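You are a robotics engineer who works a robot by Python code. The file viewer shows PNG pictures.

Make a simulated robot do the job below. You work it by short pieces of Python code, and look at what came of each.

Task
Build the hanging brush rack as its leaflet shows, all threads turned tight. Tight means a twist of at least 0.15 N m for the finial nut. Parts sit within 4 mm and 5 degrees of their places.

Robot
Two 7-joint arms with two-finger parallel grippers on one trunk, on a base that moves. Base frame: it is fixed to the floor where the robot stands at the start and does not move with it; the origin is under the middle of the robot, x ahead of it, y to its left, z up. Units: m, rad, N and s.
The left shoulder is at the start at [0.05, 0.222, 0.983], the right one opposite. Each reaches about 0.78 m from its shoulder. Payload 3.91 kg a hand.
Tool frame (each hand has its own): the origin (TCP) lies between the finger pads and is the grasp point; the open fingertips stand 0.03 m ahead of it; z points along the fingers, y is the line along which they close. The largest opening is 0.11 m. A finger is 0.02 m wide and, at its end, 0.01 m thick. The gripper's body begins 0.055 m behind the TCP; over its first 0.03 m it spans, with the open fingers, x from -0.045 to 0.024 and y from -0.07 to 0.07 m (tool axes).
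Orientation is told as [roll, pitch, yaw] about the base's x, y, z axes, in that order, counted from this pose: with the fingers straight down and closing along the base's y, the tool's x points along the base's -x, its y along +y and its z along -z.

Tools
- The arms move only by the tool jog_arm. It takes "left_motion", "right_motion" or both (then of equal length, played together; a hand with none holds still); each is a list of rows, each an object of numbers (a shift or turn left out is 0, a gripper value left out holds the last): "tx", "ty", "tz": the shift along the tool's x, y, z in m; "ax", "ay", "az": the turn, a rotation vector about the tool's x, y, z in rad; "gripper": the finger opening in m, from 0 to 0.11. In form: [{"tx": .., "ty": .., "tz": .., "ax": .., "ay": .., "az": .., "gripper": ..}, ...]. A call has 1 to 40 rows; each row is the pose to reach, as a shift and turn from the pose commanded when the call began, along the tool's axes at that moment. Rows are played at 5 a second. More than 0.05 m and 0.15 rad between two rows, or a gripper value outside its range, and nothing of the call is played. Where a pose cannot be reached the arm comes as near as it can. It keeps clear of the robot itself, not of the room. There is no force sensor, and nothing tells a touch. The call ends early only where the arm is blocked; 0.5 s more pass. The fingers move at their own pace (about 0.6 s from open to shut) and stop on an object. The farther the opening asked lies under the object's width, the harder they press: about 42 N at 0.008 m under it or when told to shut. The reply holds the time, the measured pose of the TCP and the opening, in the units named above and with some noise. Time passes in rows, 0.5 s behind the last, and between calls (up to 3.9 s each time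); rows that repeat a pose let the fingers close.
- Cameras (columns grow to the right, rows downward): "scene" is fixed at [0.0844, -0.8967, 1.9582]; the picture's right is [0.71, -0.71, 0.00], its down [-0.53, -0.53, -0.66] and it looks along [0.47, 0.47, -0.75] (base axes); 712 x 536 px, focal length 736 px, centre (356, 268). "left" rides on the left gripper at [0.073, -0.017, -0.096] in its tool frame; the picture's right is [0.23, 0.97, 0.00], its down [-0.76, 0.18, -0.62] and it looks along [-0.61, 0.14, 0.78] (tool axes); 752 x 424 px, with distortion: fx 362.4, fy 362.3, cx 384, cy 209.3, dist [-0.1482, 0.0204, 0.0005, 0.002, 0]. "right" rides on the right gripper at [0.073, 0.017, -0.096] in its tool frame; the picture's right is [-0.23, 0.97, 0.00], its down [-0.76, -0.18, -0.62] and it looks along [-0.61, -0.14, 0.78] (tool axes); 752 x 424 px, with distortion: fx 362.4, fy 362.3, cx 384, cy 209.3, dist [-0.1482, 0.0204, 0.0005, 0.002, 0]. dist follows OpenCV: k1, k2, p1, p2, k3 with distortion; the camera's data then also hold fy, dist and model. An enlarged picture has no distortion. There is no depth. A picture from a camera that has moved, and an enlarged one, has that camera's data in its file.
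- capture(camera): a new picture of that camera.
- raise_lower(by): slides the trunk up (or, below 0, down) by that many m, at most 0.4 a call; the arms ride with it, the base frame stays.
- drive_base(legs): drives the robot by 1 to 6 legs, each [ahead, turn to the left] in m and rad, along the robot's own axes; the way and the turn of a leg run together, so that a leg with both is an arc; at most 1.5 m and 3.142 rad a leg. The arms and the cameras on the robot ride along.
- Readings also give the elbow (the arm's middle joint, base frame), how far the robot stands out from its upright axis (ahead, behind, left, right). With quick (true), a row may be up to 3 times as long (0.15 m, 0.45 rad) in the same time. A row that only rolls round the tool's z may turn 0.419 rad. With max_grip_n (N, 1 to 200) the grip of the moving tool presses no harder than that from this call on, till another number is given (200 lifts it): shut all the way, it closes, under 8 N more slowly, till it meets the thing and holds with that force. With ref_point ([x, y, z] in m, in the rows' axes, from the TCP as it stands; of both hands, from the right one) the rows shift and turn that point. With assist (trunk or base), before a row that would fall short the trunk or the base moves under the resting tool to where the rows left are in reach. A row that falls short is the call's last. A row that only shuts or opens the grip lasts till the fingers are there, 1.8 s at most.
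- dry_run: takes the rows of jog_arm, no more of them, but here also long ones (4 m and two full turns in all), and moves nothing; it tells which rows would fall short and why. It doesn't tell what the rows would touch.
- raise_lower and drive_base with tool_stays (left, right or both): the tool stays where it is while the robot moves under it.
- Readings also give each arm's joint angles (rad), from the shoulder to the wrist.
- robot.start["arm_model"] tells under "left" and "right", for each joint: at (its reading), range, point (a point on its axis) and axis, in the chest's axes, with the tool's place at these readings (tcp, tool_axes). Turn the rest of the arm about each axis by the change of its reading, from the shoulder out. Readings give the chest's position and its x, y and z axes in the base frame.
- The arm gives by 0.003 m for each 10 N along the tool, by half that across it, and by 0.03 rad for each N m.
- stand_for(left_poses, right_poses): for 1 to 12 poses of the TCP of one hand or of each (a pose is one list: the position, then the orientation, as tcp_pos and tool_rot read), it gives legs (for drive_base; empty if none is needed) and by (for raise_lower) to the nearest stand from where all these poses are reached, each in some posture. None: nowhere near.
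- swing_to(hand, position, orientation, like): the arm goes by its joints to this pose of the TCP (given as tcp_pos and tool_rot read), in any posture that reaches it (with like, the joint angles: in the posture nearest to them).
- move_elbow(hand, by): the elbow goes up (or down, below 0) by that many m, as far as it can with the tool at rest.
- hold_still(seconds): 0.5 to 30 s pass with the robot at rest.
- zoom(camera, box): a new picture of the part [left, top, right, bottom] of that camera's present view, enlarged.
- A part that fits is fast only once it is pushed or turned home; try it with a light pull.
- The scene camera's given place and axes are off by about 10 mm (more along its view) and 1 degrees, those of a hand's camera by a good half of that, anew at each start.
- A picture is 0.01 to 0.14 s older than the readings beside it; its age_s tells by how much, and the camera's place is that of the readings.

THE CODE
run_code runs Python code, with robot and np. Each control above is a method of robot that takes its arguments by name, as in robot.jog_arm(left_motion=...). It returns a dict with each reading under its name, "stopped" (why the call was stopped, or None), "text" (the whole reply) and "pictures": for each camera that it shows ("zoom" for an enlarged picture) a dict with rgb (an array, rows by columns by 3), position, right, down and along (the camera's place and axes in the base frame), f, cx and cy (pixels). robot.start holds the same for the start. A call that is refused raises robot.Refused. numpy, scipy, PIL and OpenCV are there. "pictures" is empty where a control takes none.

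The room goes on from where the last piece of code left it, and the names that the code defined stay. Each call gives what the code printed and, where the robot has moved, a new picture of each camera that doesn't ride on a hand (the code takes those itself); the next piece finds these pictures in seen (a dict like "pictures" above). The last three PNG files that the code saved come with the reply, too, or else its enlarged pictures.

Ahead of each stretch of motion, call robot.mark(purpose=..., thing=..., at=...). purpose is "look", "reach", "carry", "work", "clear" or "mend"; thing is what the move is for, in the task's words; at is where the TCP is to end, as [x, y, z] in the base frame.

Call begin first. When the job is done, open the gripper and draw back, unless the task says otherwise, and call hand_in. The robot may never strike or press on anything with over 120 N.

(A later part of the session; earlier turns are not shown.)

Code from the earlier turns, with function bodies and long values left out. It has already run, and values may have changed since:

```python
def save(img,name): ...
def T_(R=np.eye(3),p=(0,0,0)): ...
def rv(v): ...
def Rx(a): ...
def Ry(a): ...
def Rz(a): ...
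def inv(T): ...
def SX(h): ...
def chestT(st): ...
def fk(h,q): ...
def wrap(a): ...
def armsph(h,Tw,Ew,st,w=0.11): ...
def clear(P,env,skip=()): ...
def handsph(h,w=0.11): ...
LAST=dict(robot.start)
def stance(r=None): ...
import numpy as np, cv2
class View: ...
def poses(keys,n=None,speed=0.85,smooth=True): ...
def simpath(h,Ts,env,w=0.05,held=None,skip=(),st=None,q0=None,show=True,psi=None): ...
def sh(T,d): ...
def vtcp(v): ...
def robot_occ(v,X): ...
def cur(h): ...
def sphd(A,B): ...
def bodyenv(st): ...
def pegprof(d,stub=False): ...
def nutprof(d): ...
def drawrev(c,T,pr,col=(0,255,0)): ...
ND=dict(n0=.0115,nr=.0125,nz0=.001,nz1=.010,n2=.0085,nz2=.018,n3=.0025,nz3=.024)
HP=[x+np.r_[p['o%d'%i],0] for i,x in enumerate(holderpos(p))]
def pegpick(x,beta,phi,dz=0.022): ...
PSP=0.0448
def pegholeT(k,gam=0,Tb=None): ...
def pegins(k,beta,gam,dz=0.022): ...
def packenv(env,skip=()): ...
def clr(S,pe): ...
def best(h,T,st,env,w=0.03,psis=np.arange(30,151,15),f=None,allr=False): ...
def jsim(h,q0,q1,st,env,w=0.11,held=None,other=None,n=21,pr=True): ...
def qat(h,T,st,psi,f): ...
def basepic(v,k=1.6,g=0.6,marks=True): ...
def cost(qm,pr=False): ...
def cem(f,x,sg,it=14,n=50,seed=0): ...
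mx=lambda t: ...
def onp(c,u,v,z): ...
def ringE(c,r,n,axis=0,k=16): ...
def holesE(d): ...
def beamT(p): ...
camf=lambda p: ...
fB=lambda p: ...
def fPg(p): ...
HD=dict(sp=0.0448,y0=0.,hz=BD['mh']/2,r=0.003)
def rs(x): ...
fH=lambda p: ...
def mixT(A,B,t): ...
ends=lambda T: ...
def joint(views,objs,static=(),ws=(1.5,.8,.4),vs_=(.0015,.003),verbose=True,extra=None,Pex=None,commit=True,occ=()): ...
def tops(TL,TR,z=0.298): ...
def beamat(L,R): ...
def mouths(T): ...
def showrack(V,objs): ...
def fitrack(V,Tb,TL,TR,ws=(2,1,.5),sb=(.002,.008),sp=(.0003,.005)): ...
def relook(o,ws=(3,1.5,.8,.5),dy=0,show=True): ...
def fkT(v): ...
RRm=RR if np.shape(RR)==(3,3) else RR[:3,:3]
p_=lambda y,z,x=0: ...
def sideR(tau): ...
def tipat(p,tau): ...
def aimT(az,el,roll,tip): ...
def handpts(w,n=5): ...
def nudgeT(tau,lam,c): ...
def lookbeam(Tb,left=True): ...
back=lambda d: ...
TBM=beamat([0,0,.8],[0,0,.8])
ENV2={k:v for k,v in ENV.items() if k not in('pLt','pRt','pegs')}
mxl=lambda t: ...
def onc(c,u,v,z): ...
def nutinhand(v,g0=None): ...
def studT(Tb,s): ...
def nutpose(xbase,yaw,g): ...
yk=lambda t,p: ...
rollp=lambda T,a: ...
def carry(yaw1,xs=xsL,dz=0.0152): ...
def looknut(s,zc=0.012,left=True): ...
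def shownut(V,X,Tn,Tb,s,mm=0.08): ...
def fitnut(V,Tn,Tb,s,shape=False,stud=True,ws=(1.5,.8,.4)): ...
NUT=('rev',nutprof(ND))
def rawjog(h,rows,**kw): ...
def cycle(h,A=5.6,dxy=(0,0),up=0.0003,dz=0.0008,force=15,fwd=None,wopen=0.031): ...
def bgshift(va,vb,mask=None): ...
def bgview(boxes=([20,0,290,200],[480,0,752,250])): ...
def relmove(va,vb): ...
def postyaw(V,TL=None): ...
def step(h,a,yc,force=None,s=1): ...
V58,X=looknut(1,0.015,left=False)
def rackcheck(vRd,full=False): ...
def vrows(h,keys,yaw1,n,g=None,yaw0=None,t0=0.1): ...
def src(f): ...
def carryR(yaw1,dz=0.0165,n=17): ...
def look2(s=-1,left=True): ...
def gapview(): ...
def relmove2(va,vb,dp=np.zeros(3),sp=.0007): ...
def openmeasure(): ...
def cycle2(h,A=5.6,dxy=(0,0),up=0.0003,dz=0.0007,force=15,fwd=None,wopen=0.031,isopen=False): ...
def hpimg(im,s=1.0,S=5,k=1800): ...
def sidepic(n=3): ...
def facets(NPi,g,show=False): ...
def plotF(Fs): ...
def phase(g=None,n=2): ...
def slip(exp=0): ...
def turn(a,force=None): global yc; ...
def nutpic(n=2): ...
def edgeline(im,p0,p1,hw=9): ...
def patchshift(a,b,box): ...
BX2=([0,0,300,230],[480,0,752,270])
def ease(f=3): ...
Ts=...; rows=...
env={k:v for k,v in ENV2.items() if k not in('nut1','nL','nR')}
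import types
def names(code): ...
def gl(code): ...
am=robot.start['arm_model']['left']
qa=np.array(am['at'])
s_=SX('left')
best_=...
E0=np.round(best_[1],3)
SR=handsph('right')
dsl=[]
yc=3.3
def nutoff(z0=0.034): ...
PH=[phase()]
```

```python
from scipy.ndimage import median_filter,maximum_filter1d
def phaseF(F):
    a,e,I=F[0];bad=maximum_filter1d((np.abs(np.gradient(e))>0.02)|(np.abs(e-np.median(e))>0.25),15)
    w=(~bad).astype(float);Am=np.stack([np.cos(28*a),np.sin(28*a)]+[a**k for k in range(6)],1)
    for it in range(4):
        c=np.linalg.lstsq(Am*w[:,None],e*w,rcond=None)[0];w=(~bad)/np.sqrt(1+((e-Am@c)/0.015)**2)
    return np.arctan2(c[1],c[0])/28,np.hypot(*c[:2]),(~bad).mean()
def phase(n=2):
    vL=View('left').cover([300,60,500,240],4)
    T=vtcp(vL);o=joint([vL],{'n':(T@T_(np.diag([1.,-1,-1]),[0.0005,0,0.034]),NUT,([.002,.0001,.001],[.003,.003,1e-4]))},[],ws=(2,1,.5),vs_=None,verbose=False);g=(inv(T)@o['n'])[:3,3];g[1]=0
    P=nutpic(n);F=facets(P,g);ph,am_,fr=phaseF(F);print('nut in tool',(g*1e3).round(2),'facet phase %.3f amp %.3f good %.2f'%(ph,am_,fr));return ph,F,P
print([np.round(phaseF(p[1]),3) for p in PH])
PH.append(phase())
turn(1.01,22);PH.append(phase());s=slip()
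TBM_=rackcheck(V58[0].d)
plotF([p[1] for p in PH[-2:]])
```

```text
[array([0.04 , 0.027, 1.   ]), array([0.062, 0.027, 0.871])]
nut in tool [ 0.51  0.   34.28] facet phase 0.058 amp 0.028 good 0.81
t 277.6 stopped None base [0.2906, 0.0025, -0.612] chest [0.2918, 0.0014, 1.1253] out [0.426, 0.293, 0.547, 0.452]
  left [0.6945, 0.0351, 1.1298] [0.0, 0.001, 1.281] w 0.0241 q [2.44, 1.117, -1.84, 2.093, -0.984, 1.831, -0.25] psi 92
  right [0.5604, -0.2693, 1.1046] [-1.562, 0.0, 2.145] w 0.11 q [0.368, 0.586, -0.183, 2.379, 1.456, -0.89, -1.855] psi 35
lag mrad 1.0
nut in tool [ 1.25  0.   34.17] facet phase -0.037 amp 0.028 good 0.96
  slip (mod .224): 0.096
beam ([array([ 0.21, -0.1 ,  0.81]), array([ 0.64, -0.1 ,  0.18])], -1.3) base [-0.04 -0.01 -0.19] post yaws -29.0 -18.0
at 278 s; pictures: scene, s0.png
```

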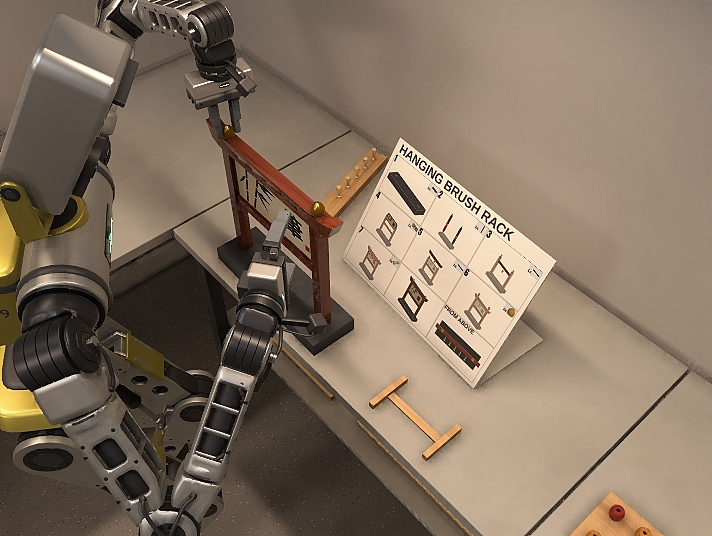

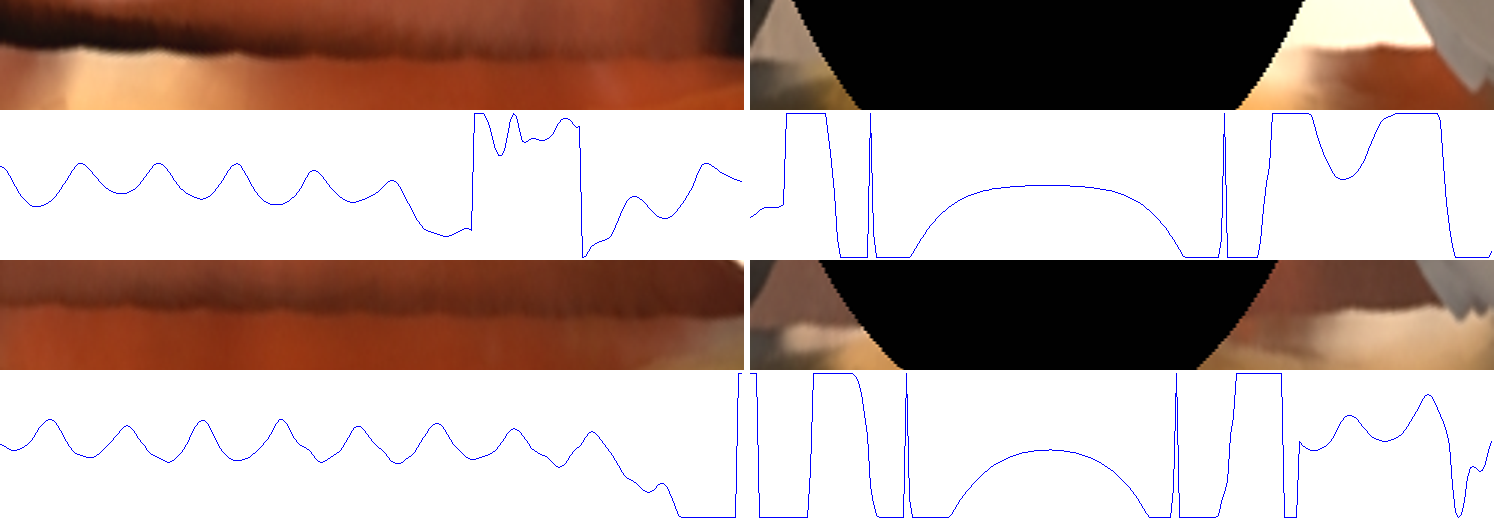

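```python
turn(0.337,36);PH.append(phase());s=slip()
EZ1=ease()
TBM_=rackcheck(V58[0].d)
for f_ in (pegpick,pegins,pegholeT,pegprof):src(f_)
print(HD,PSP)
save(robot.capture(camera='left')['pictures']['left']['rgb'],'l.png')
```

```text
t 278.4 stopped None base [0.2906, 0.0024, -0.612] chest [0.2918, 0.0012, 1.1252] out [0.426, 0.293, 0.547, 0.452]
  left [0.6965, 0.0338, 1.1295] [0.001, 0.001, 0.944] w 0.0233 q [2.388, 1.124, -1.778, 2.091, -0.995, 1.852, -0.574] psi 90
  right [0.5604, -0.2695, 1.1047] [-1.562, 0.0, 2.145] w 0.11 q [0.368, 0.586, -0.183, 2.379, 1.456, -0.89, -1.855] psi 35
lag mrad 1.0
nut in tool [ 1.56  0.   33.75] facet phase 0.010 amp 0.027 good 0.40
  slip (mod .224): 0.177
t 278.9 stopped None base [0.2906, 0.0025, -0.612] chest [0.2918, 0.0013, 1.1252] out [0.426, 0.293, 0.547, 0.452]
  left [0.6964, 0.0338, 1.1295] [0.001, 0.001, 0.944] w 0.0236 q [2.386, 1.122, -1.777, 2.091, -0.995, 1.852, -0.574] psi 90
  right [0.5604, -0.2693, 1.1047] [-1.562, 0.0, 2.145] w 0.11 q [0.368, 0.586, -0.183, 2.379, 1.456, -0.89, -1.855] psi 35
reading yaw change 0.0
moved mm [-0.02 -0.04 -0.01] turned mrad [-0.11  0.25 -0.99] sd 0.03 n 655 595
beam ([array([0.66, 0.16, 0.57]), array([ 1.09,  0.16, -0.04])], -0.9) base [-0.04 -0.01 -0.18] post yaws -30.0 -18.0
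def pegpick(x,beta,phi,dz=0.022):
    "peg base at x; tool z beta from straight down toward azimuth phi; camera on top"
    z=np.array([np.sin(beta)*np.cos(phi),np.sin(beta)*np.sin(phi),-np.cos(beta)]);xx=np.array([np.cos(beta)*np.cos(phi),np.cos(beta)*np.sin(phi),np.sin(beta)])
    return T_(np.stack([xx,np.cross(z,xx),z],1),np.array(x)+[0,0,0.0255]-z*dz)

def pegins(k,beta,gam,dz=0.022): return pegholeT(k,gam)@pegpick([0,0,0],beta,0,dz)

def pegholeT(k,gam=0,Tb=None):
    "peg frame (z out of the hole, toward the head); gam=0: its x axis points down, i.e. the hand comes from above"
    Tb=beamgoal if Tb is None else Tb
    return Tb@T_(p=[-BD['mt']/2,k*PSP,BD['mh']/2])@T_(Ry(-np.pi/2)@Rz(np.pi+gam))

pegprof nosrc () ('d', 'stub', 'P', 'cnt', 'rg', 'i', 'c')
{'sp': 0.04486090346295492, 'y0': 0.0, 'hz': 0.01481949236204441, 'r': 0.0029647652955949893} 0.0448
at 279 s; pictures: scene, l.png
```

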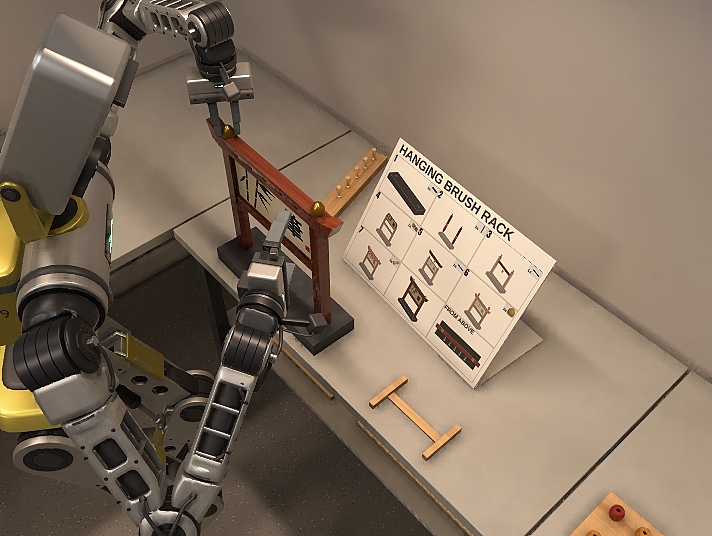

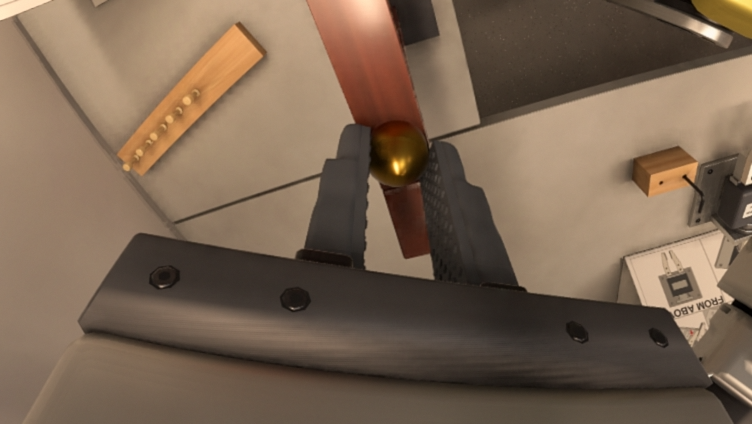

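```python
PH.append(phase(4))
plotF([p[1] for p in PH[-3:]])
im_=PH[-1][2][0];save(np.clip((im_/255)**0.6*255,0,255).astype(np.uint8),'s1.png')
z2=robot.zoom(camera='right',box=[390,155,470,205])['pictures']['zoom'];save(z2['rgb'],'z2.png')
```

```text
nut in tool [ 1.63  0.   33.61] facet phase 0.007 amp 0.027 good 0.41
at 279 s; pictures: s0.png, s1.png, z2.png
```

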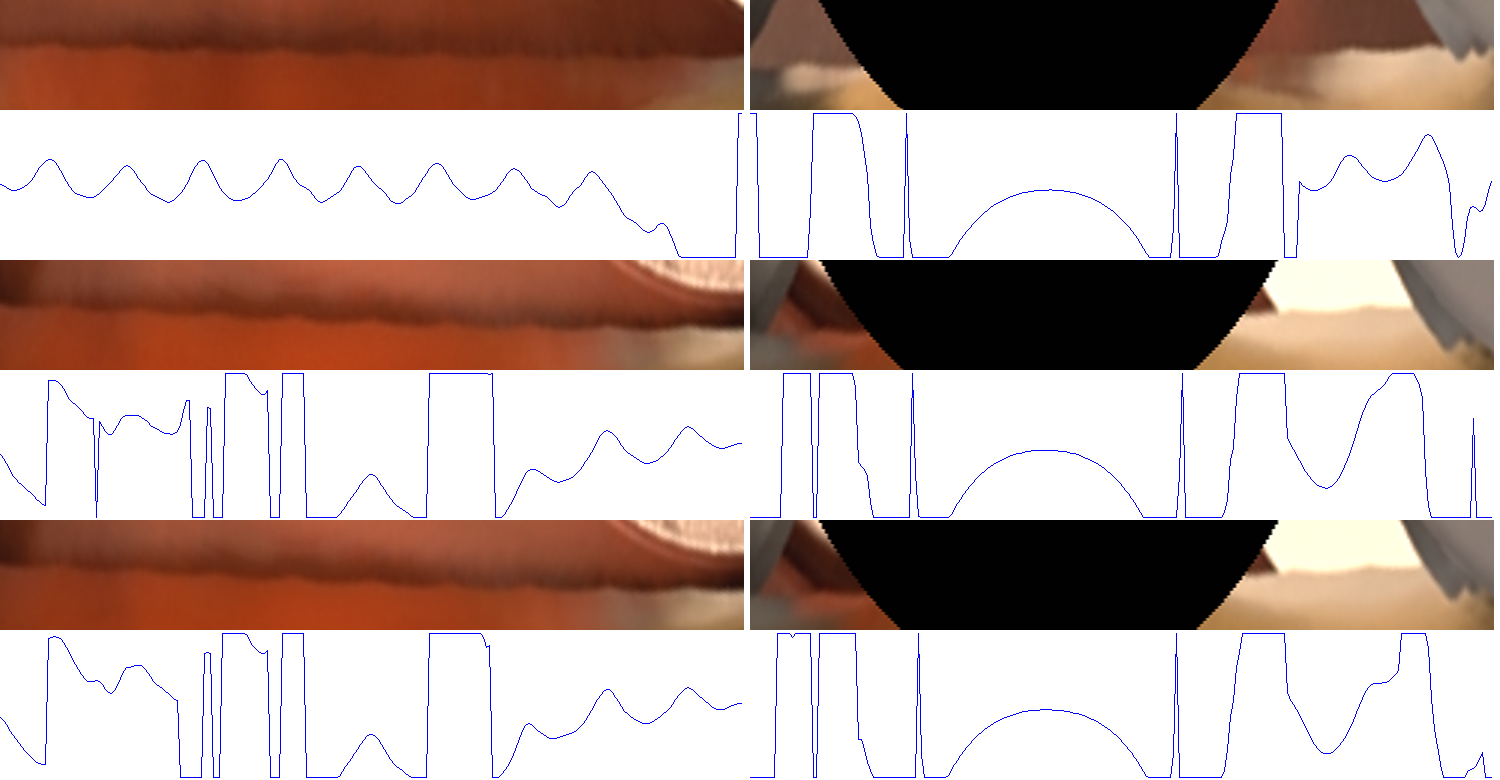

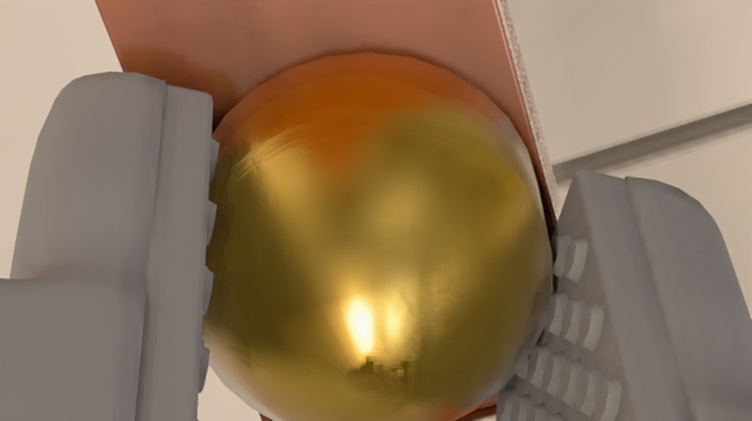

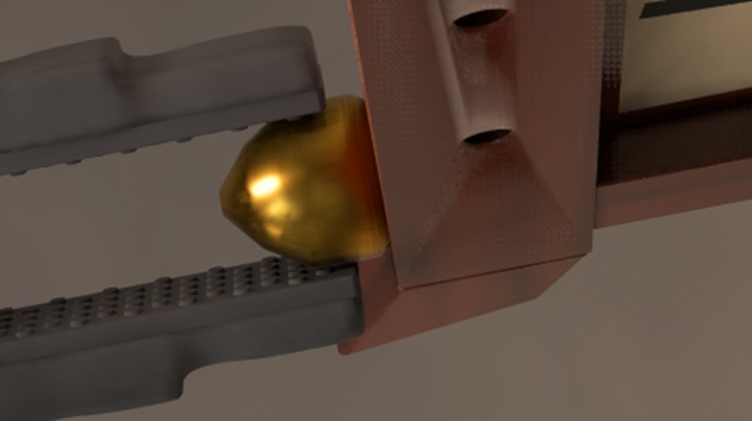

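```python
def u8(p):return np.clip(p[2][0],0,255).astype(np.uint8)
for i in range(len(PH)):
    a_,b_=u8(PH[-1]),u8(PH[i])
    dl=patchshift(a_,b_,(110,110,200,330));dr=patchshift(a_,b_,(585,200,680,330));print(i,dl.round(1),dr.round(1),'gap change mm %.2f'%((dr[0]-dl[0])*0.066))
vc_=bgview(BX2);relmove2(EZ1[0],vc_)
```

```text
0 [ 0.3 60.4] [15.3 24.5] gap change mm 0.99
1 [1.2 4.3] [ 5.3 -9.5] gap change mm 0.27
2 [1.2 4.1] [ 5.3 -9.5] gap change mm 0.27
3 [-6.8  0.3] [ 6.  -1.4] gap change mm 0.85
4 [3.1 1.2] [-2.8 -0.5] gap change mm -0.39
5 [-0.  0.] [ 0. -0.] gap change mm 0.00
moved mm [-0.01 -0.04 -0.01] turned mrad [-0.11  0.26 -0.99] sd 0.03 n 655 593
at 279 s; pictures: 2349_zoom.png, 2350_zoom.png, 2351_zoom.png
```

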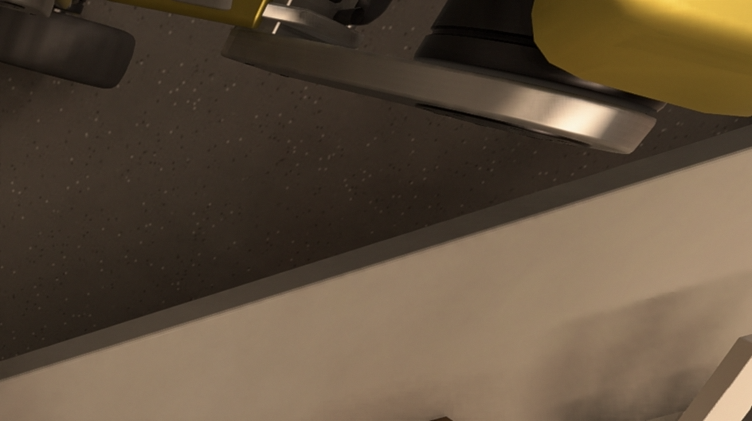

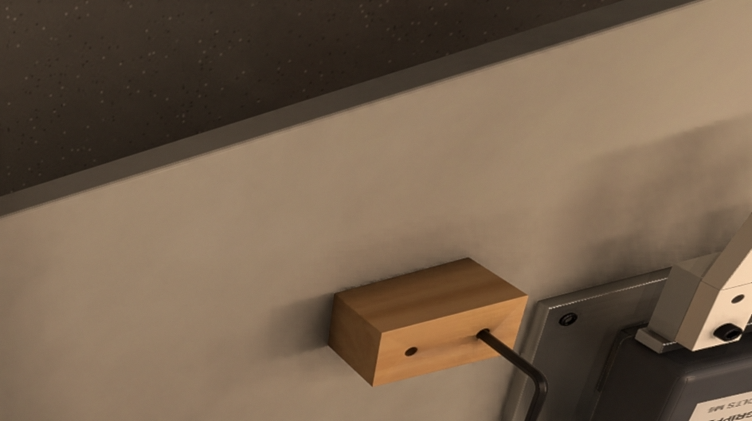

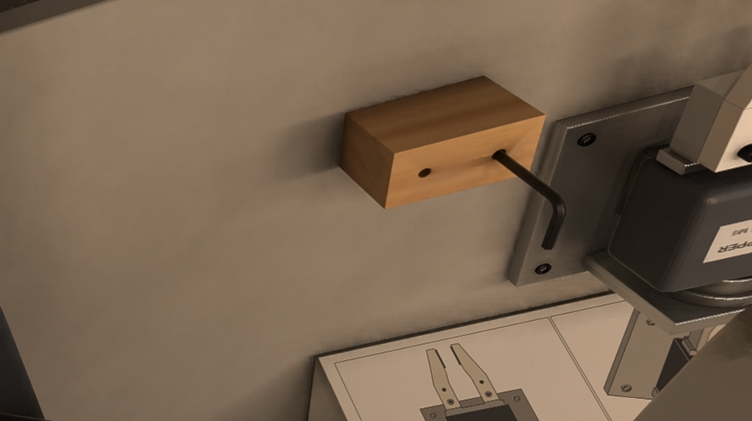

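```python
r=rawjog('left',[dict(gripper=0.0),dict(az=0.05),dict(az=0.10),dict(az=0.15)],max_grip_n=36);yc-=0.15
print('lag',wrap(LAST['left_tool_rot'][2]-yc));qa_=LAST['left_joint angles']
PH.append(phase(3));s=slip()
EZ2=ease();print('q7 change',LAST['left_joint angles'][6]-qa_[6])
PH.append(phase(3))
plotF([p[1] for p in PH[-3:]])
```

```text
t 280.3 stopped None base [0.2906, 0.0025, -0.612] chest [0.2919, 0.0016, 1.1252] out [0.426, 0.293, 0.546, 0.452]
  left [0.6961, 0.0335, 1.1295] [-0.002, -0.005, 0.801] w 0.0233 q [2.365, 1.119, -1.751, 2.093, -1.0, 1.861, -0.707] psi 90
  right [0.5606, -0.2691, 1.1048] [-1.562, 0.0, 2.145] w 0.11 q [0.368, 0.586, -0.183, 2.379, 1.456, -0.89, -1.855] psi 35
lag 0.008000000000000007
nut in tool [ 1.5   0.   33.83] facet phase -0.006 amp 0.028 good 0.88
  slip (mod .224): 0.013
t 280.7 stopped None base [0.2906, 0.0024, -0.612] chest [0.2918, 0.0014, 1.1252] out [0.426, 0.293, 0.546, 0.452]
  left [0.6945, 0.0341, 1.1294] [-0.003, -0.006, 0.795] w 0.0238 q [2.365, 1.121, -1.751, 2.094, -1.0, 1.861, -0.714] psi 90
  right [0.5604, -0.2693, 1.1047] [-1.562, 0.0, 2.145] w 0.11 q [0.368, 0.586, -0.183, 2.379, 1.456, -0.89, -1.855] psi 35
reading yaw change -6.0
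moved mm [-0.2  -0.17 -0.04] turned mrad [ 0.57 -0.43 -7.31] sd 0.03 n 722 548
q7 change -0.007000000000000006
nut in tool [ 1.41  0.   33.77] facet phase -0.011 amp 0.027 good 0.91
at 281 s; pictures: scene, s0.png
```

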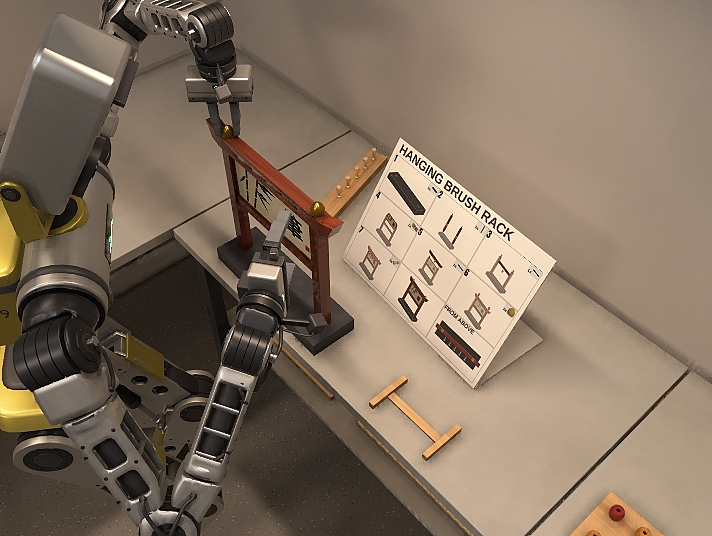

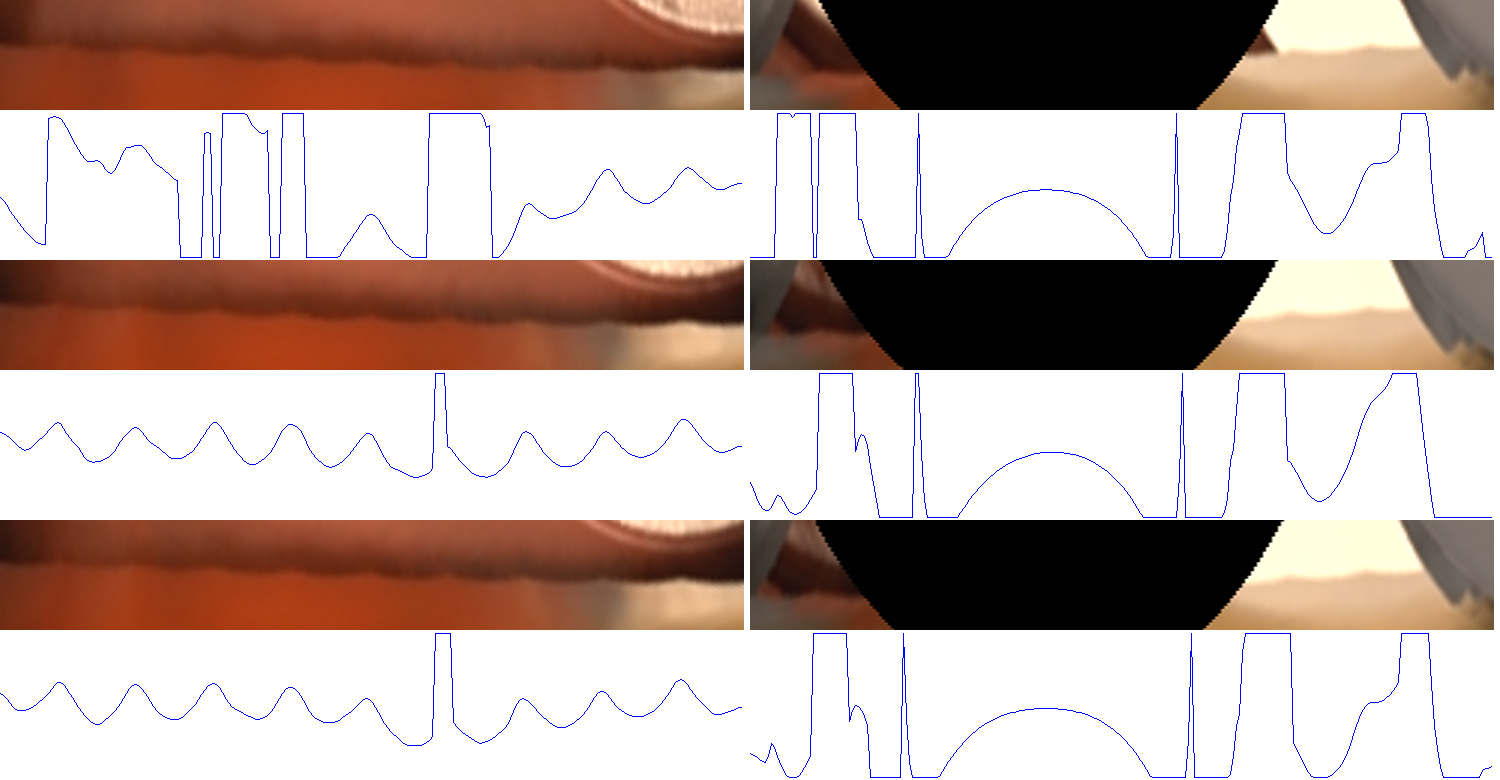

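```python
stP=stance();print(stP)
PSP=HD['sp']
envP={k:v for k,v in ENV2.items() if k not in('nut1',)}
envPick={k:v for k,v in envP.items() if k not in('pegs',)}
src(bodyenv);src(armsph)
for beta in(0.75,0.9,1.05):
    print('beta',beta)
    for i in(2,4,6):
        for phi in(-0.6,-0.3,0.0):
            b_=best('left',pegpick(HP[i],beta,phi),stP,envPick,w=0.025,f=lambda q:q[5]>0)
            print('  pick',i,phi,b_)
    for k in(2,0,-2):
        for gam in(-0.8,-0.4,0,0.4,0.8):
            T=sh(pegholeT(k,gam,TBM)@pegpick([0,0,0],beta,0),-0.022*RRm[:,0])
            b_=best('left',T,stP,envP,w=0.015,psis=np.arange(15,166,15))
            print('  ins',k,gam,b_)
```

```text
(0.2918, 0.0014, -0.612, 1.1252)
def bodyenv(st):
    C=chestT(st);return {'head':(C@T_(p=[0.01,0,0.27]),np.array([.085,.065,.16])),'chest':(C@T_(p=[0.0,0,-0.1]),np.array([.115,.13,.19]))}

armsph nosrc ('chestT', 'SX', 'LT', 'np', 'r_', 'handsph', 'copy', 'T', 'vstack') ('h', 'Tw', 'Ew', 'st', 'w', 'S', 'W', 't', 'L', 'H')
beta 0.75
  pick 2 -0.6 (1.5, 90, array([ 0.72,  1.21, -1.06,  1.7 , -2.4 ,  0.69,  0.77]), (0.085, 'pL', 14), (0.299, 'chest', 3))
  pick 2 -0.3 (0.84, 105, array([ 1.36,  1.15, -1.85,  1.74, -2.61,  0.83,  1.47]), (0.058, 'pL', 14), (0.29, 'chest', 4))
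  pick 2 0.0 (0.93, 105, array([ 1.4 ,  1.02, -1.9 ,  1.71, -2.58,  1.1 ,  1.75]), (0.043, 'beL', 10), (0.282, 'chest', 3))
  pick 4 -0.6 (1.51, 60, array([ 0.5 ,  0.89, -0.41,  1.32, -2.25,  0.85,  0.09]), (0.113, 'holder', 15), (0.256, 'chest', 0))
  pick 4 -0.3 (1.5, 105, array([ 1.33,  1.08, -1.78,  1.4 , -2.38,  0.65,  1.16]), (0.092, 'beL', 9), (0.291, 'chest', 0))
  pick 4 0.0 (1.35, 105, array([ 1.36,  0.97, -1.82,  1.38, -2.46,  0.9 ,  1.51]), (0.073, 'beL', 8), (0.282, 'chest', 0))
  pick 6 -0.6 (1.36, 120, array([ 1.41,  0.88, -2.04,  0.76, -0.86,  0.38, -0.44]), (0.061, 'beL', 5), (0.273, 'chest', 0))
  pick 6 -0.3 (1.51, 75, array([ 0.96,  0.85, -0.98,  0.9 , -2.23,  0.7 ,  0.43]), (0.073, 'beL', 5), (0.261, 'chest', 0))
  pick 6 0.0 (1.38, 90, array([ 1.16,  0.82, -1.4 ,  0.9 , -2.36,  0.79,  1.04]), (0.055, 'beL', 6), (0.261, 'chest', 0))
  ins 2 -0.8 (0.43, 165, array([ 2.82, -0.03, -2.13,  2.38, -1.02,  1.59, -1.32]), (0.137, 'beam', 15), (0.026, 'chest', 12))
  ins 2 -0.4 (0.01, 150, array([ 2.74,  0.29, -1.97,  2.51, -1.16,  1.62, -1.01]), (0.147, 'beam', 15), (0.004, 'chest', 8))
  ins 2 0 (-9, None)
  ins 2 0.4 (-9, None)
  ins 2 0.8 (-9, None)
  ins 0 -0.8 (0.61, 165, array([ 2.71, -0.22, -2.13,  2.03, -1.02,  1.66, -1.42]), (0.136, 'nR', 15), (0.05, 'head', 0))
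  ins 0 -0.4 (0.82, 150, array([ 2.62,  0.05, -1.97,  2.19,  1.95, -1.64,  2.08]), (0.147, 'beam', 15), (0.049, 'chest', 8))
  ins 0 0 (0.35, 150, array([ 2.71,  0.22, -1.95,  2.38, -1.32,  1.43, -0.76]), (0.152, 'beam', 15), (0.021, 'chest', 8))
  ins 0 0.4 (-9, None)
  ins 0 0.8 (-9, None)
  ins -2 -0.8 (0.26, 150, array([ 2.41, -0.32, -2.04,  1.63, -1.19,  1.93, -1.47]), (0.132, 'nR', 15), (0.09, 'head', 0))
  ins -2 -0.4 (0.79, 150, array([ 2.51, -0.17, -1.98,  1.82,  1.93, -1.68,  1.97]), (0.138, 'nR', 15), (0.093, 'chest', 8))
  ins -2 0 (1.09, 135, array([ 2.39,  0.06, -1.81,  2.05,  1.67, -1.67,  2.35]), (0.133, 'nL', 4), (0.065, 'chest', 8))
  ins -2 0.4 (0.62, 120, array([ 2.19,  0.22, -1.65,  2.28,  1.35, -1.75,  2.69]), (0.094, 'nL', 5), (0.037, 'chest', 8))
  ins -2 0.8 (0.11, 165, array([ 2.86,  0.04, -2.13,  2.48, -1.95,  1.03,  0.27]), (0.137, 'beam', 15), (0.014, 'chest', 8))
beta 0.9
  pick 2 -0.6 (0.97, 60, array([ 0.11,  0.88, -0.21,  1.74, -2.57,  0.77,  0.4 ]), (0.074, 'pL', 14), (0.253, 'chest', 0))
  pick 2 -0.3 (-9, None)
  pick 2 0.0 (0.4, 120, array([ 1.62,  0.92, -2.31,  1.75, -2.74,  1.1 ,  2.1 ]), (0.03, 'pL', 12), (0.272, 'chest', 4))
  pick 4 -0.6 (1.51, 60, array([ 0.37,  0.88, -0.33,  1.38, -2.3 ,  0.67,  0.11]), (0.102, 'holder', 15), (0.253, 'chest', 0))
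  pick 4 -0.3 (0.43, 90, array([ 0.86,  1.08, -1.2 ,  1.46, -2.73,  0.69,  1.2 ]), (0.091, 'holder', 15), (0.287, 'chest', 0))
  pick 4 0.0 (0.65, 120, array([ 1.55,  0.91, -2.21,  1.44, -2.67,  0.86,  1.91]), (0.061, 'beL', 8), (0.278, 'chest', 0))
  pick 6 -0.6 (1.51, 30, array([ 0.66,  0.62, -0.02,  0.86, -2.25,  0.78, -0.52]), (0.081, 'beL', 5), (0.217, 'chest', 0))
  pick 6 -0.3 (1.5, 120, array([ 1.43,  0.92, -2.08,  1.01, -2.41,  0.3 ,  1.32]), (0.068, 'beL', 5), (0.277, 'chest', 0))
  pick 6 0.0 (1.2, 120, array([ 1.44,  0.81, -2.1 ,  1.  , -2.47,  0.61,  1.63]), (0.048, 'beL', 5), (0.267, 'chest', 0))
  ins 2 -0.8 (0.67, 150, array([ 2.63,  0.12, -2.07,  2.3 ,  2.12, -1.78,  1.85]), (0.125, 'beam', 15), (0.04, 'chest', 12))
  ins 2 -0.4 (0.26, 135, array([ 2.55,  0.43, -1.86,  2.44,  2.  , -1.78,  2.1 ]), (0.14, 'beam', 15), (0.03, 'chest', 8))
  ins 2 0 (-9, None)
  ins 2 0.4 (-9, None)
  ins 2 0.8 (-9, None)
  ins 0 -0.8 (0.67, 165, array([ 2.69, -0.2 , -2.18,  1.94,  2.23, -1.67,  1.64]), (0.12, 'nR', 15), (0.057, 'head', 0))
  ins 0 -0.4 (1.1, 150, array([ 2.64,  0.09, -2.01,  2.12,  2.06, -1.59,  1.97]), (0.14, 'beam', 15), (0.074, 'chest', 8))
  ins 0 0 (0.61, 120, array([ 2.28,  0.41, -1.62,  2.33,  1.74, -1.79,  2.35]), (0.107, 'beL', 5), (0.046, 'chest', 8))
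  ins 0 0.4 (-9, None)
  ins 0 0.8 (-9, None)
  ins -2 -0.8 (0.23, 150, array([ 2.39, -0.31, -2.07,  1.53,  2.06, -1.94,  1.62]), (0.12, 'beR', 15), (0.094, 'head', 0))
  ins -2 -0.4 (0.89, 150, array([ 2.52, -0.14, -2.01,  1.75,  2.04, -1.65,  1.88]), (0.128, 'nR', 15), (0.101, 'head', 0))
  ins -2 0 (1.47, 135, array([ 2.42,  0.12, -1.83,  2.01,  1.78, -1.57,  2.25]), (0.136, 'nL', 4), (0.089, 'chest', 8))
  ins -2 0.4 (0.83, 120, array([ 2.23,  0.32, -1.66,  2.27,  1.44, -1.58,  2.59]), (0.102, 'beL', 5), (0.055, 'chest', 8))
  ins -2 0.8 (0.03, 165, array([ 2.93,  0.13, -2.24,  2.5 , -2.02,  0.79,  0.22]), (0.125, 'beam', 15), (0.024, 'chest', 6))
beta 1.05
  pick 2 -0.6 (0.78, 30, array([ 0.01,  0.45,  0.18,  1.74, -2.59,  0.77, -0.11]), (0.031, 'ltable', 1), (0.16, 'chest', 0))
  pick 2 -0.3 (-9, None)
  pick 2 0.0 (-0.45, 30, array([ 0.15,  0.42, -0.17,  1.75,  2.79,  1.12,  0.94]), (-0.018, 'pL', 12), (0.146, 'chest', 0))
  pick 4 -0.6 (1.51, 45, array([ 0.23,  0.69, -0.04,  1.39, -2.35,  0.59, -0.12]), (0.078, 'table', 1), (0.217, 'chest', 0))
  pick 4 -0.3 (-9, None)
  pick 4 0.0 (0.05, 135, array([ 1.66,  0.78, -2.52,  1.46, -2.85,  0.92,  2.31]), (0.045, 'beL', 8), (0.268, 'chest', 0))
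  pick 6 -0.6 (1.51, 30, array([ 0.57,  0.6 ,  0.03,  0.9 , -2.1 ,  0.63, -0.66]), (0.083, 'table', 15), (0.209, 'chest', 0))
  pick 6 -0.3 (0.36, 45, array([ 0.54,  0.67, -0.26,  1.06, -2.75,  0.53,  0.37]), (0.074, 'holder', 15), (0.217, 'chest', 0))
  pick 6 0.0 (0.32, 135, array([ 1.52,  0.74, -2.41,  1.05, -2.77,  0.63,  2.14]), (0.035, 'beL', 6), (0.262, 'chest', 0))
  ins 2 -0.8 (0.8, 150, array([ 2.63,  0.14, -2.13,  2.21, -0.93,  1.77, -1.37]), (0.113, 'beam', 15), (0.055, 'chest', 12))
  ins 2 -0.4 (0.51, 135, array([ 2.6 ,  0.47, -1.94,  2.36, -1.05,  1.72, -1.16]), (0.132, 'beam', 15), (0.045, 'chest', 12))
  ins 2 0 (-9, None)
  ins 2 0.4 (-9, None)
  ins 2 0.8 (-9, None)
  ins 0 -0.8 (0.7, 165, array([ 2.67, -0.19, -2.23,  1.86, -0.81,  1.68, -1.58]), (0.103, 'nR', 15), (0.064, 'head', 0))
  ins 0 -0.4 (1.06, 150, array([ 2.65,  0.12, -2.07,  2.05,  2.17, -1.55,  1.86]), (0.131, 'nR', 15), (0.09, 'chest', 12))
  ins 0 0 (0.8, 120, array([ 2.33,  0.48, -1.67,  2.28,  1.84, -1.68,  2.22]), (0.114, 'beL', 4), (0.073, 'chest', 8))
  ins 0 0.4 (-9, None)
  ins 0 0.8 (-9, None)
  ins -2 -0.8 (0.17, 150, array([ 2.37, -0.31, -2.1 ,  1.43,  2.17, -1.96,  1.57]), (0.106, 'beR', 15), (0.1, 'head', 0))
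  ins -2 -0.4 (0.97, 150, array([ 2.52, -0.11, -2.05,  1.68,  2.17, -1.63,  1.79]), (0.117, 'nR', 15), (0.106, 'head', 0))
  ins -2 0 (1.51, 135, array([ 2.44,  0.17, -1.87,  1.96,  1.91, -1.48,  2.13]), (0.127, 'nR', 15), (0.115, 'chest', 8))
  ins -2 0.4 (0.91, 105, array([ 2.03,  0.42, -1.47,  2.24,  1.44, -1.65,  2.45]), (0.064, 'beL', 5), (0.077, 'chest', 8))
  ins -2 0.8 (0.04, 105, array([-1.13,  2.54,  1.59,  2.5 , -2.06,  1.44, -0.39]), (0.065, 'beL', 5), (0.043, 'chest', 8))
at 281 s; pictures: none, as the robot has not moved
```

```python
print(LAST['trunk travel left (down, up)'])
import time
fq=lambda q:q[5]>0.3 and q[4]<0.3
def insT(k,beta,gam,back=0.022,Tb=None):return sh(pegholeT(k,gam,TBM if Tb is None else Tb)@pegpick([0,0,0],beta,0),-back*RRm[:,0])
def evalst(st,beta):
    P_=[];I_=[]
    for i in(2,4,6):
        bb=max(((best('left',pegpick(HP[i],beta,phi),st,envPick,w=0.025,f=fq),phi) for phi in(-0.9,-0.6,-0.3)),key=lambda t:t[0][0]);P_.append((bb[0][0],bb[1],bb[0][1]))
    for k in(2,0,-2):
        bb=max(((best('left',insT(k,beta,gam),st,envP,w=0.015,psis=np.arange(60,166,15),f=fq),gam) for gam in(-0.8,-0.4,0,0.4)),key=lambda t:t[0][0]);I_.append((bb[0][0],bb[1],bb[0][1]))
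    return P_,I_
t_=time.time()
for hd in(-0.612,-0.45,-0.3):
    for zc in(1.125,1.06,1.0,0.94):
        for beta in(0.8,1.0):
            P_,I_=evalst((0.2918,0.0014,hd,zc),beta);print(hd,zc,beta,'min %.2f'%min(v[0] for v in P_+I_),P_,I_)
print(time.time()-t_)
```

```text
[-0.366, 0.116]
-0.612 1.125 0.8 min 0.52 [(1.51, -0.9, 45), (1.51, -0.9, 30), (1.51, -0.6, 60)] [(0.52, -0.8, 150), (0.95, -0.4, 150), (1.22, 0, 135)]
-0.612 1.125 1.0 min 0.79 [(1.51, -0.9, 45), (1.51, -0.9, 30), (1.51, -0.6, 30)] [(0.79, -0.8, 150), (1.07, -0.4, 150), (1.51, 0, 135)]
-0.612 1.06 0.8 min 0.35 [(1.51, -0.9, 60), (1.51, -0.9, 45), (1.51, -0.6, 30)] [(0.35, -0.4, 150), (0.84, -0.4, 150), (1.04, 0.4, 135)]
-0.612 1.06 1.0 min 0.43 [(1.51, -0.9, 60), (1.51, -0.9, 60), (1.51, -0.6, 45)] [(0.43, 0, 135), (1.07, 0, 135), (1.31, 0.4, 120)]
-0.612 1.0 0.8 min 0.35 [(1.51, -0.9, 75), (1.51, -0.9, 60), (1.51, -0.6, 60)] [(0.35, 0, 135), (0.55, 0, 135), (1.04, 0.4, 135)]
-0.612 1.0 1.0 min 0.56 [(1.51, -0.9, 75), (1.51, -0.9, 75), (1.51, -0.9, 60)] [(0.56, 0.4, 105), (0.89, 0.4, 120), (1.15, 0.4, 120)]
-0.612 0.94 0.8 min 0.35 [(1.51, -0.9, 75), (1.51, -0.9, 75), (1.51, -0.6, 75)] [(0.82, 0.4, 135), (0.35, 0.4, 135), (1.04, 0.4, 135)]
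-0.612 0.94 1.0 min 0.88 [(1.51, -0.9, 90), (1.51, -0.9, 90), (1.51, -0.9, 75)] [(1.02, 0.4, 120), (0.89, 0.4, 120), (0.88, 0.4, 135)]
-0.45 1.125 0.8 min 0.62 [(1.51, -0.9, 30), (1.51, -0.9, 30), (0.99, -0.3, 90)] [(0.62, -0.8, 150), (0.85, -0.4, 150), (1.05, 0, 135)]
-0.45 1.125 1.0 min 0.79 [(1.51, -0.9, 45), (1.51, -0.9, 30), (1.12, -0.3, 90)] [(0.79, -0.8, 150), (1.22, -0.4, 150), (1.41, 0, 135)]
-0.45 1.06 0.8 min 0.58 [(1.51, -0.9, 60), (1.51, -0.9, 30), (1.51, -0.3, 60)] [(0.58, -0.4, 150), (0.98, -0.4, 150), (1.09, 0, 135)]
-0.45 1.06 1.0 min 0.72 [(1.51, -0.9, 60), (1.51, -0.9, 45), (1.51, -0.6, 30)] [(0.72, 0, 120), (1.25, 0, 135), (1.49, 0.4, 120)]
-0.45 1.0 0.8 min 0.42 [(1.51, -0.9, 75), (1.51, -0.9, 60), (1.51, -0.3, 60)] [(0.42, 0.4, 105), (0.81, 0, 135), (1.02, 0.4, 135)]
-0.45 1.0 1.0 min 0.77 [(1.51, -0.9, 75), (1.51, -0.9, 75), (1.51, -0.6, 60)] [(0.77, 0.4, 105), (1.1, 0, 135), (1.49, 0.4, 120)]
-0.45 0.94 0.8 min 0.50 [(1.51, -0.9, 75), (1.51, -0.9, 75), (1.51, -0.3, 60)] [(0.69, 0.4, 120), (0.5, 0.4, 135), (1.02, 0.4, 135)]
-0.45 0.94 1.0 min 0.97 [(1.51, -0.9, 90), (1.51, -0.9, 75), (1.51, -0.6, 75)] [(0.97, 0.4, 105), (0.97, 0.4, 120), (1.08, 0.4, 135)]
-0.3 1.125 0.8 min -9.00 [(1.51, -0.9, 30), (1.51, -0.6, 45), (-9, -0.9, None)] [(0.55, -0.8, 165), (0.69, -0.4, 135), (0.82, 0, 120)]
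-0.3 1.125 1.0 min -0.01 [(1.51, -0.9, 30), (1.51, -0.6, 45), (-0.01, -0.3, 45)] [(0.97, -0.4, 135), (1.15, 0, 135), (1.15, 0.4, 135)]
-0.3 1.06 0.8 min 0.10 [(1.51, -0.9, 60), (1.51, -0.9, 30), (0.1, -0.3, 135)] [(0.72, -0.4, 150), (1.0, -0.4, 150), (0.98, 0, 135)]
-0.3 1.06 1.0 min 0.89 [(1.51, -0.9, 60), (1.51, -0.9, 30), (1.16, -0.3, 105)] [(0.89, 0, 120), (1.19, 0, 135), (1.41, 0.4, 120)]
-0.3 1.0 0.8 min 0.62 [(1.51, -0.9, 75), (1.51, -0.9, 45), (0.66, -0.3, 105)] [(0.62, 0.4, 105), (0.82, 0, 135), (0.98, 0, 135)]
-0.3 1.0 1.0 min 1.00 [(1.51, -0.9, 75), (1.51, -0.9, 60), (1.51, -0.3, 75)] [(1.0, 0.4, 105), (1.26, 0, 135), (1.44, 0.4, 120)]
-0.3 0.94 0.8 min 0.62 [(1.51, -0.9, 75), (1.51, -0.9, 60), (0.76, -0.3, 60)] [(0.62, 0.4, 120), (0.73, 0, 135), (0.92, 0.4, 135)]
-0.3 0.94 1.0 min 1.12 [(1.51, -0.9, 90), (1.51, -0.9, 75), (1.51, -0.3, 75)] [(1.12, 0.4, 105), (1.12, 0.4, 120), (1.44, 0.4, 120)]
1.9139492511749268
at 281 s; pictures: none, as the robot has not moved
```

```python
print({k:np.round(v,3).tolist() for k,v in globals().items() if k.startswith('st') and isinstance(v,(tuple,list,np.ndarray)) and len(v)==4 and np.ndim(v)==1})
print(robot.start['stands out'],robot.start['chest position'],robot.start['trunk travel left (down, up)'])
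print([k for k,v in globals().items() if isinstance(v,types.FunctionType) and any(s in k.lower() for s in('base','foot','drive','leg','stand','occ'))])
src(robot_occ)
z_=robot.zoom(camera='scene',box=[0,150,400,536])['pictures']['zoom'];save(z_['rgb'],'s0.png')
```

```text
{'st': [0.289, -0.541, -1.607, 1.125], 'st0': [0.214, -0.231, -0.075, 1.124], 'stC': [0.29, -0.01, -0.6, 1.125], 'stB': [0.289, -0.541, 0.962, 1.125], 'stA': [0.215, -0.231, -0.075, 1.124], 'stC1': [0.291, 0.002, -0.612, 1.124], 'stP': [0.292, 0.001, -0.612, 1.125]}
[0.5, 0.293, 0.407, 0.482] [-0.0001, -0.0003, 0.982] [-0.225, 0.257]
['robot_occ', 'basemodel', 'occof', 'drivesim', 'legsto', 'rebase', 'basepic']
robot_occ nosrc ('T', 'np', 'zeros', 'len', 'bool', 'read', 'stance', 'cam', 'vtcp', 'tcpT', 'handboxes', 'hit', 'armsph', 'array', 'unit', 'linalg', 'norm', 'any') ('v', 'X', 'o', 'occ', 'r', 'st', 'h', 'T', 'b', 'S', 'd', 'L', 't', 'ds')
at 281 s; pictures: s0.png
```

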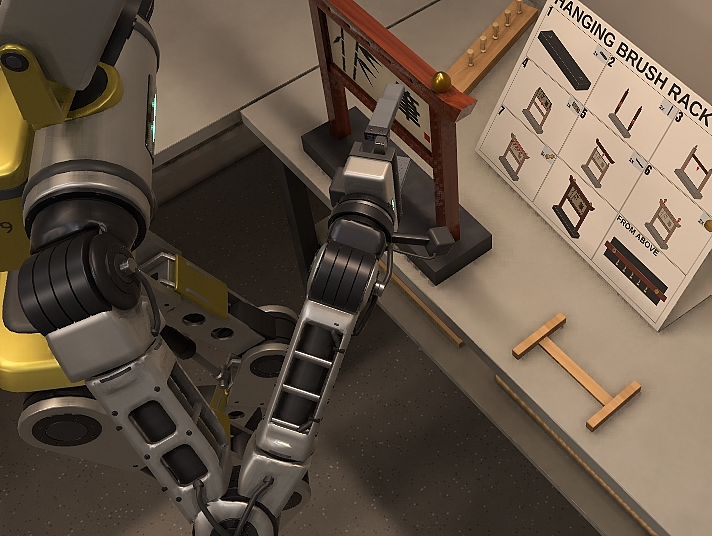

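```python
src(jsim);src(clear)
def pegsph(G):
    "spheres of the held peg in the tool frame"
    Z=np.array([[-.008,.004],[0.0,.006],[.012,.004],[.025,.007]]);return np.c_[(G@np.c_[np.zeros((4,2)),Z[:,0],np.ones(4)].T).T[:,:3],Z[:,1]]
def midR(Ra,Rb,t,sgn):
    "turn from Ra to Rb: swing of the tool axis plus roll in the given sense"
    za,zb=Ra[:,2],Rb[:,2];ax=np.cross(za,zb);an=np.arctan2(np.linalg.norm(ax),za@zb);ax=ax/max(np.linalg.norm(ax),1e-9)
    D=(rv(ax*an)@Ra).T@Rb;ro=np.arctan2(D[1,0],D[0,0])
    if sgn and ro*sgn<0 and abs(ro)>1.0:ro+=sgn*2*np.pi
    return rv(ax*an*t)@Ra@Rz(ro*t),ro
def transfer(Tp,Ti,lift=0.03):
    "keys from the pick to the pose before the hole"
    a=Tp[:3,3];b=Ti[:3,3];Ra,Rb=Tp[:3,:3],Ti[:3,:3]
    top=1.165;xb=0.682+0.093*(b[1]+0.1)
    P_=[a+[0,0,lift],np.array([a[0]*.72+xb*.28,a[1]*.9+b[1]*.1,0.96]),np.array([a[0]*.35+xb*.65+0.015,a[1]*.65+b[1]*.35,1.11]),np.array([xb+0.01,a[1]*.3+b[1]*.7,top]),np.array([b[0]+0.004,a[1]*.06+b[1]*.94,b[2]+0.045]),b]
    ts=[0,0.25,0.55,0.8,0.96,1]
    return [Tp]+[T_(midR(Ra,Rb,t,+1)[0],p) for t,p in zip(ts,P_)]
def simfull(Ts,st,q0,w=0.012,held=None,env=None,show=True):
    out=simpath('left',Ts,env or envPick,w=w,held=held,st=st,q0=q0,show=False)
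    if out is None:return None
    be=packenv(bodyenv(st));C=chestT(st);cb=[]
    for T,o in zip(Ts,out):
        E=(C@np.r_[fk('left',o[0])[2],1])[:3];S_=armsph('left',T,E,st,w);cb.append(clr(S_[np.r_[1,7:len(S_)]],be)[0])
    Q=np.array([o[0] for o in out])
    if show:print('   n',len(Ts),'q end',Q[-1].round(2),'psi %.0f'%np.degrees(out[-1][4]),'margin %.2f'%min(o[1] for o in out),'dq %.2f'%np.abs(np.diff(Q,axis=0)).max(),'room',min(o[2] for o in out[2:]),'peg',min(o[3] for o in out[2:]) if held is not None else '','body %.3f'%min(cb),'min q6 %.2f'%Q[:,5].min())
    return out
def trial(st,beta,plan):
    for i,phi,psi,k,gam in plan:
        Tp=pegpick(HP[i],beta,phi);q0=qat('left',Tp,st,psi,fq);Ti=insT(k,beta,gam)
        if q0 is None:print('no q',i);continue
        G=inv(Tp)@T_(Rz(phi),HP[i]);keys=transfer(Tp,Ti);print(' peg',i,'hole',k,'roll %.2f'%midR(Tp[:3,:3],Ti[:3,:3],1,1)[1],q0.round(2));simfull(poses(keys,speed=0.95),st,q0,held=pegsph(G))
trial(stP,1.0,[(2,-0.9,75,2,-0.8),(3,-0.9,75,1,-0.6),(4,-0.8,75,0,-0.4),(5,-0.7,60,-1,-0.2),(6,-0.6,45,-2,0)])
print()
trial((0.2918,0.0014,-0.3,1.0),1.0,[(2,-0.9,90,2,0.3),(3,-0.9,75,1,0.2),(4,-0.8,75,0,0.1),(5,-0.6,75,-1,0.2),(6,-0.4,75,-2,0.3)])
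```

```text
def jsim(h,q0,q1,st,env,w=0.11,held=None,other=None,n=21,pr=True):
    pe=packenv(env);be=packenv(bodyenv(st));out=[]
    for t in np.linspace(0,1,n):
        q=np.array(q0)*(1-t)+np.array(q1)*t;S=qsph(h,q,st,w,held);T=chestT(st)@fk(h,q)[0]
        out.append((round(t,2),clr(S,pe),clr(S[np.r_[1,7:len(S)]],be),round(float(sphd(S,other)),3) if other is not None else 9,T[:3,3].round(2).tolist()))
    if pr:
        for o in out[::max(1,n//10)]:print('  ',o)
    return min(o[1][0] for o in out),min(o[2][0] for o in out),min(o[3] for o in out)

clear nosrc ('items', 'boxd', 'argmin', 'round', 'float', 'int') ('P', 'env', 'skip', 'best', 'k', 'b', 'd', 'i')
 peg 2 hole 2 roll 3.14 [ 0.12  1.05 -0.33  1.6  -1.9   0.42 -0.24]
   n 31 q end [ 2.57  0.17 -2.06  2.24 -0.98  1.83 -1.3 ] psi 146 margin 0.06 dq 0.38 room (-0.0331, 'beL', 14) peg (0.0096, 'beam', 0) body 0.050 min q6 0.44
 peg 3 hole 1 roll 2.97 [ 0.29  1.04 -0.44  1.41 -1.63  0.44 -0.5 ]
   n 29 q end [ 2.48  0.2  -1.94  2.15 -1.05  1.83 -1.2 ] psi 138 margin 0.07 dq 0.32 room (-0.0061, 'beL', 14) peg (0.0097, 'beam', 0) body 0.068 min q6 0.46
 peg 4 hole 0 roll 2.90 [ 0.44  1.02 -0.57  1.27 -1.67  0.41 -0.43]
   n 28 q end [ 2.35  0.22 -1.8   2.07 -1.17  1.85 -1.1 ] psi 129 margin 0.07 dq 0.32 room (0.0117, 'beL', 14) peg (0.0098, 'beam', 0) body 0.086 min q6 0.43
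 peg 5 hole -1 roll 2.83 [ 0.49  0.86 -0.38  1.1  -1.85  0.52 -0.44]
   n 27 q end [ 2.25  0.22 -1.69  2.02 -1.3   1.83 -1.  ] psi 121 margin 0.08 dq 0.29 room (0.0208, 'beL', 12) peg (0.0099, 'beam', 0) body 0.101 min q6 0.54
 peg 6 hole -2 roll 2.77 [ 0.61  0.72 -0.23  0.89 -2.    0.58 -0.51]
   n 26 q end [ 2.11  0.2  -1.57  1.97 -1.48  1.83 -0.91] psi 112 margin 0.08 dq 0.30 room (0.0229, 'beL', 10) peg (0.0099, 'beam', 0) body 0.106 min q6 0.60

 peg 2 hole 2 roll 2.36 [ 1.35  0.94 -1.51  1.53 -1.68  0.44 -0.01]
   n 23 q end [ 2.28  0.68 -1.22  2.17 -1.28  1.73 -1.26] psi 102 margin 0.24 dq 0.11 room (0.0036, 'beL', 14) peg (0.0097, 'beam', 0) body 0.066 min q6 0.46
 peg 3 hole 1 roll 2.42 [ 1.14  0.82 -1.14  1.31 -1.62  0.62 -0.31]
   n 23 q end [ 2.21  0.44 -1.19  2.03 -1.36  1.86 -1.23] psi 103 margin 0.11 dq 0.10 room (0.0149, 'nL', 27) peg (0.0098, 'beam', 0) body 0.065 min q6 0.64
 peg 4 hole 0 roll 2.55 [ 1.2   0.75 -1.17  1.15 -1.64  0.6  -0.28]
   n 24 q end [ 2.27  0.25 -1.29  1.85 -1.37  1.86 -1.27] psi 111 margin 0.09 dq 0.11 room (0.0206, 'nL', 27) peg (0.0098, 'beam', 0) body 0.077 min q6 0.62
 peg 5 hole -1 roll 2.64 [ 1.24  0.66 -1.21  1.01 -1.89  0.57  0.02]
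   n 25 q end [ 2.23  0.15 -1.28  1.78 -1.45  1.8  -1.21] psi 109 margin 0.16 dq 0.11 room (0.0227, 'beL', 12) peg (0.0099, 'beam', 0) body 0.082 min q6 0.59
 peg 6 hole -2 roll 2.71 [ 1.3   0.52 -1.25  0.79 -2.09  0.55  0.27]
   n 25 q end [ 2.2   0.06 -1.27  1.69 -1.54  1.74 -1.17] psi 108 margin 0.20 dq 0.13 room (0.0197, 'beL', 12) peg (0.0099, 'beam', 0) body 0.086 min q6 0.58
at 281 s; pictures: none, as the robot has not moved
```

```python
z_=robot.zoom(camera='scene',box=[340,215,450,335])['pictures']['zoom'];save(z_['rgb'],'s0.png')
z_=robot.zoom(camera='scene',box=[410,280,520,390])['pictures']['zoom'];save(z_['rgb'],'s1.png')
z_=robot.zoom(camera='scene',box=[320,135,400,225])['pictures']['zoom'];save(z_['rgb'],'s2.png')
```

```text
at 281 s; pictures: s0.png, s1.png, s2.png
```

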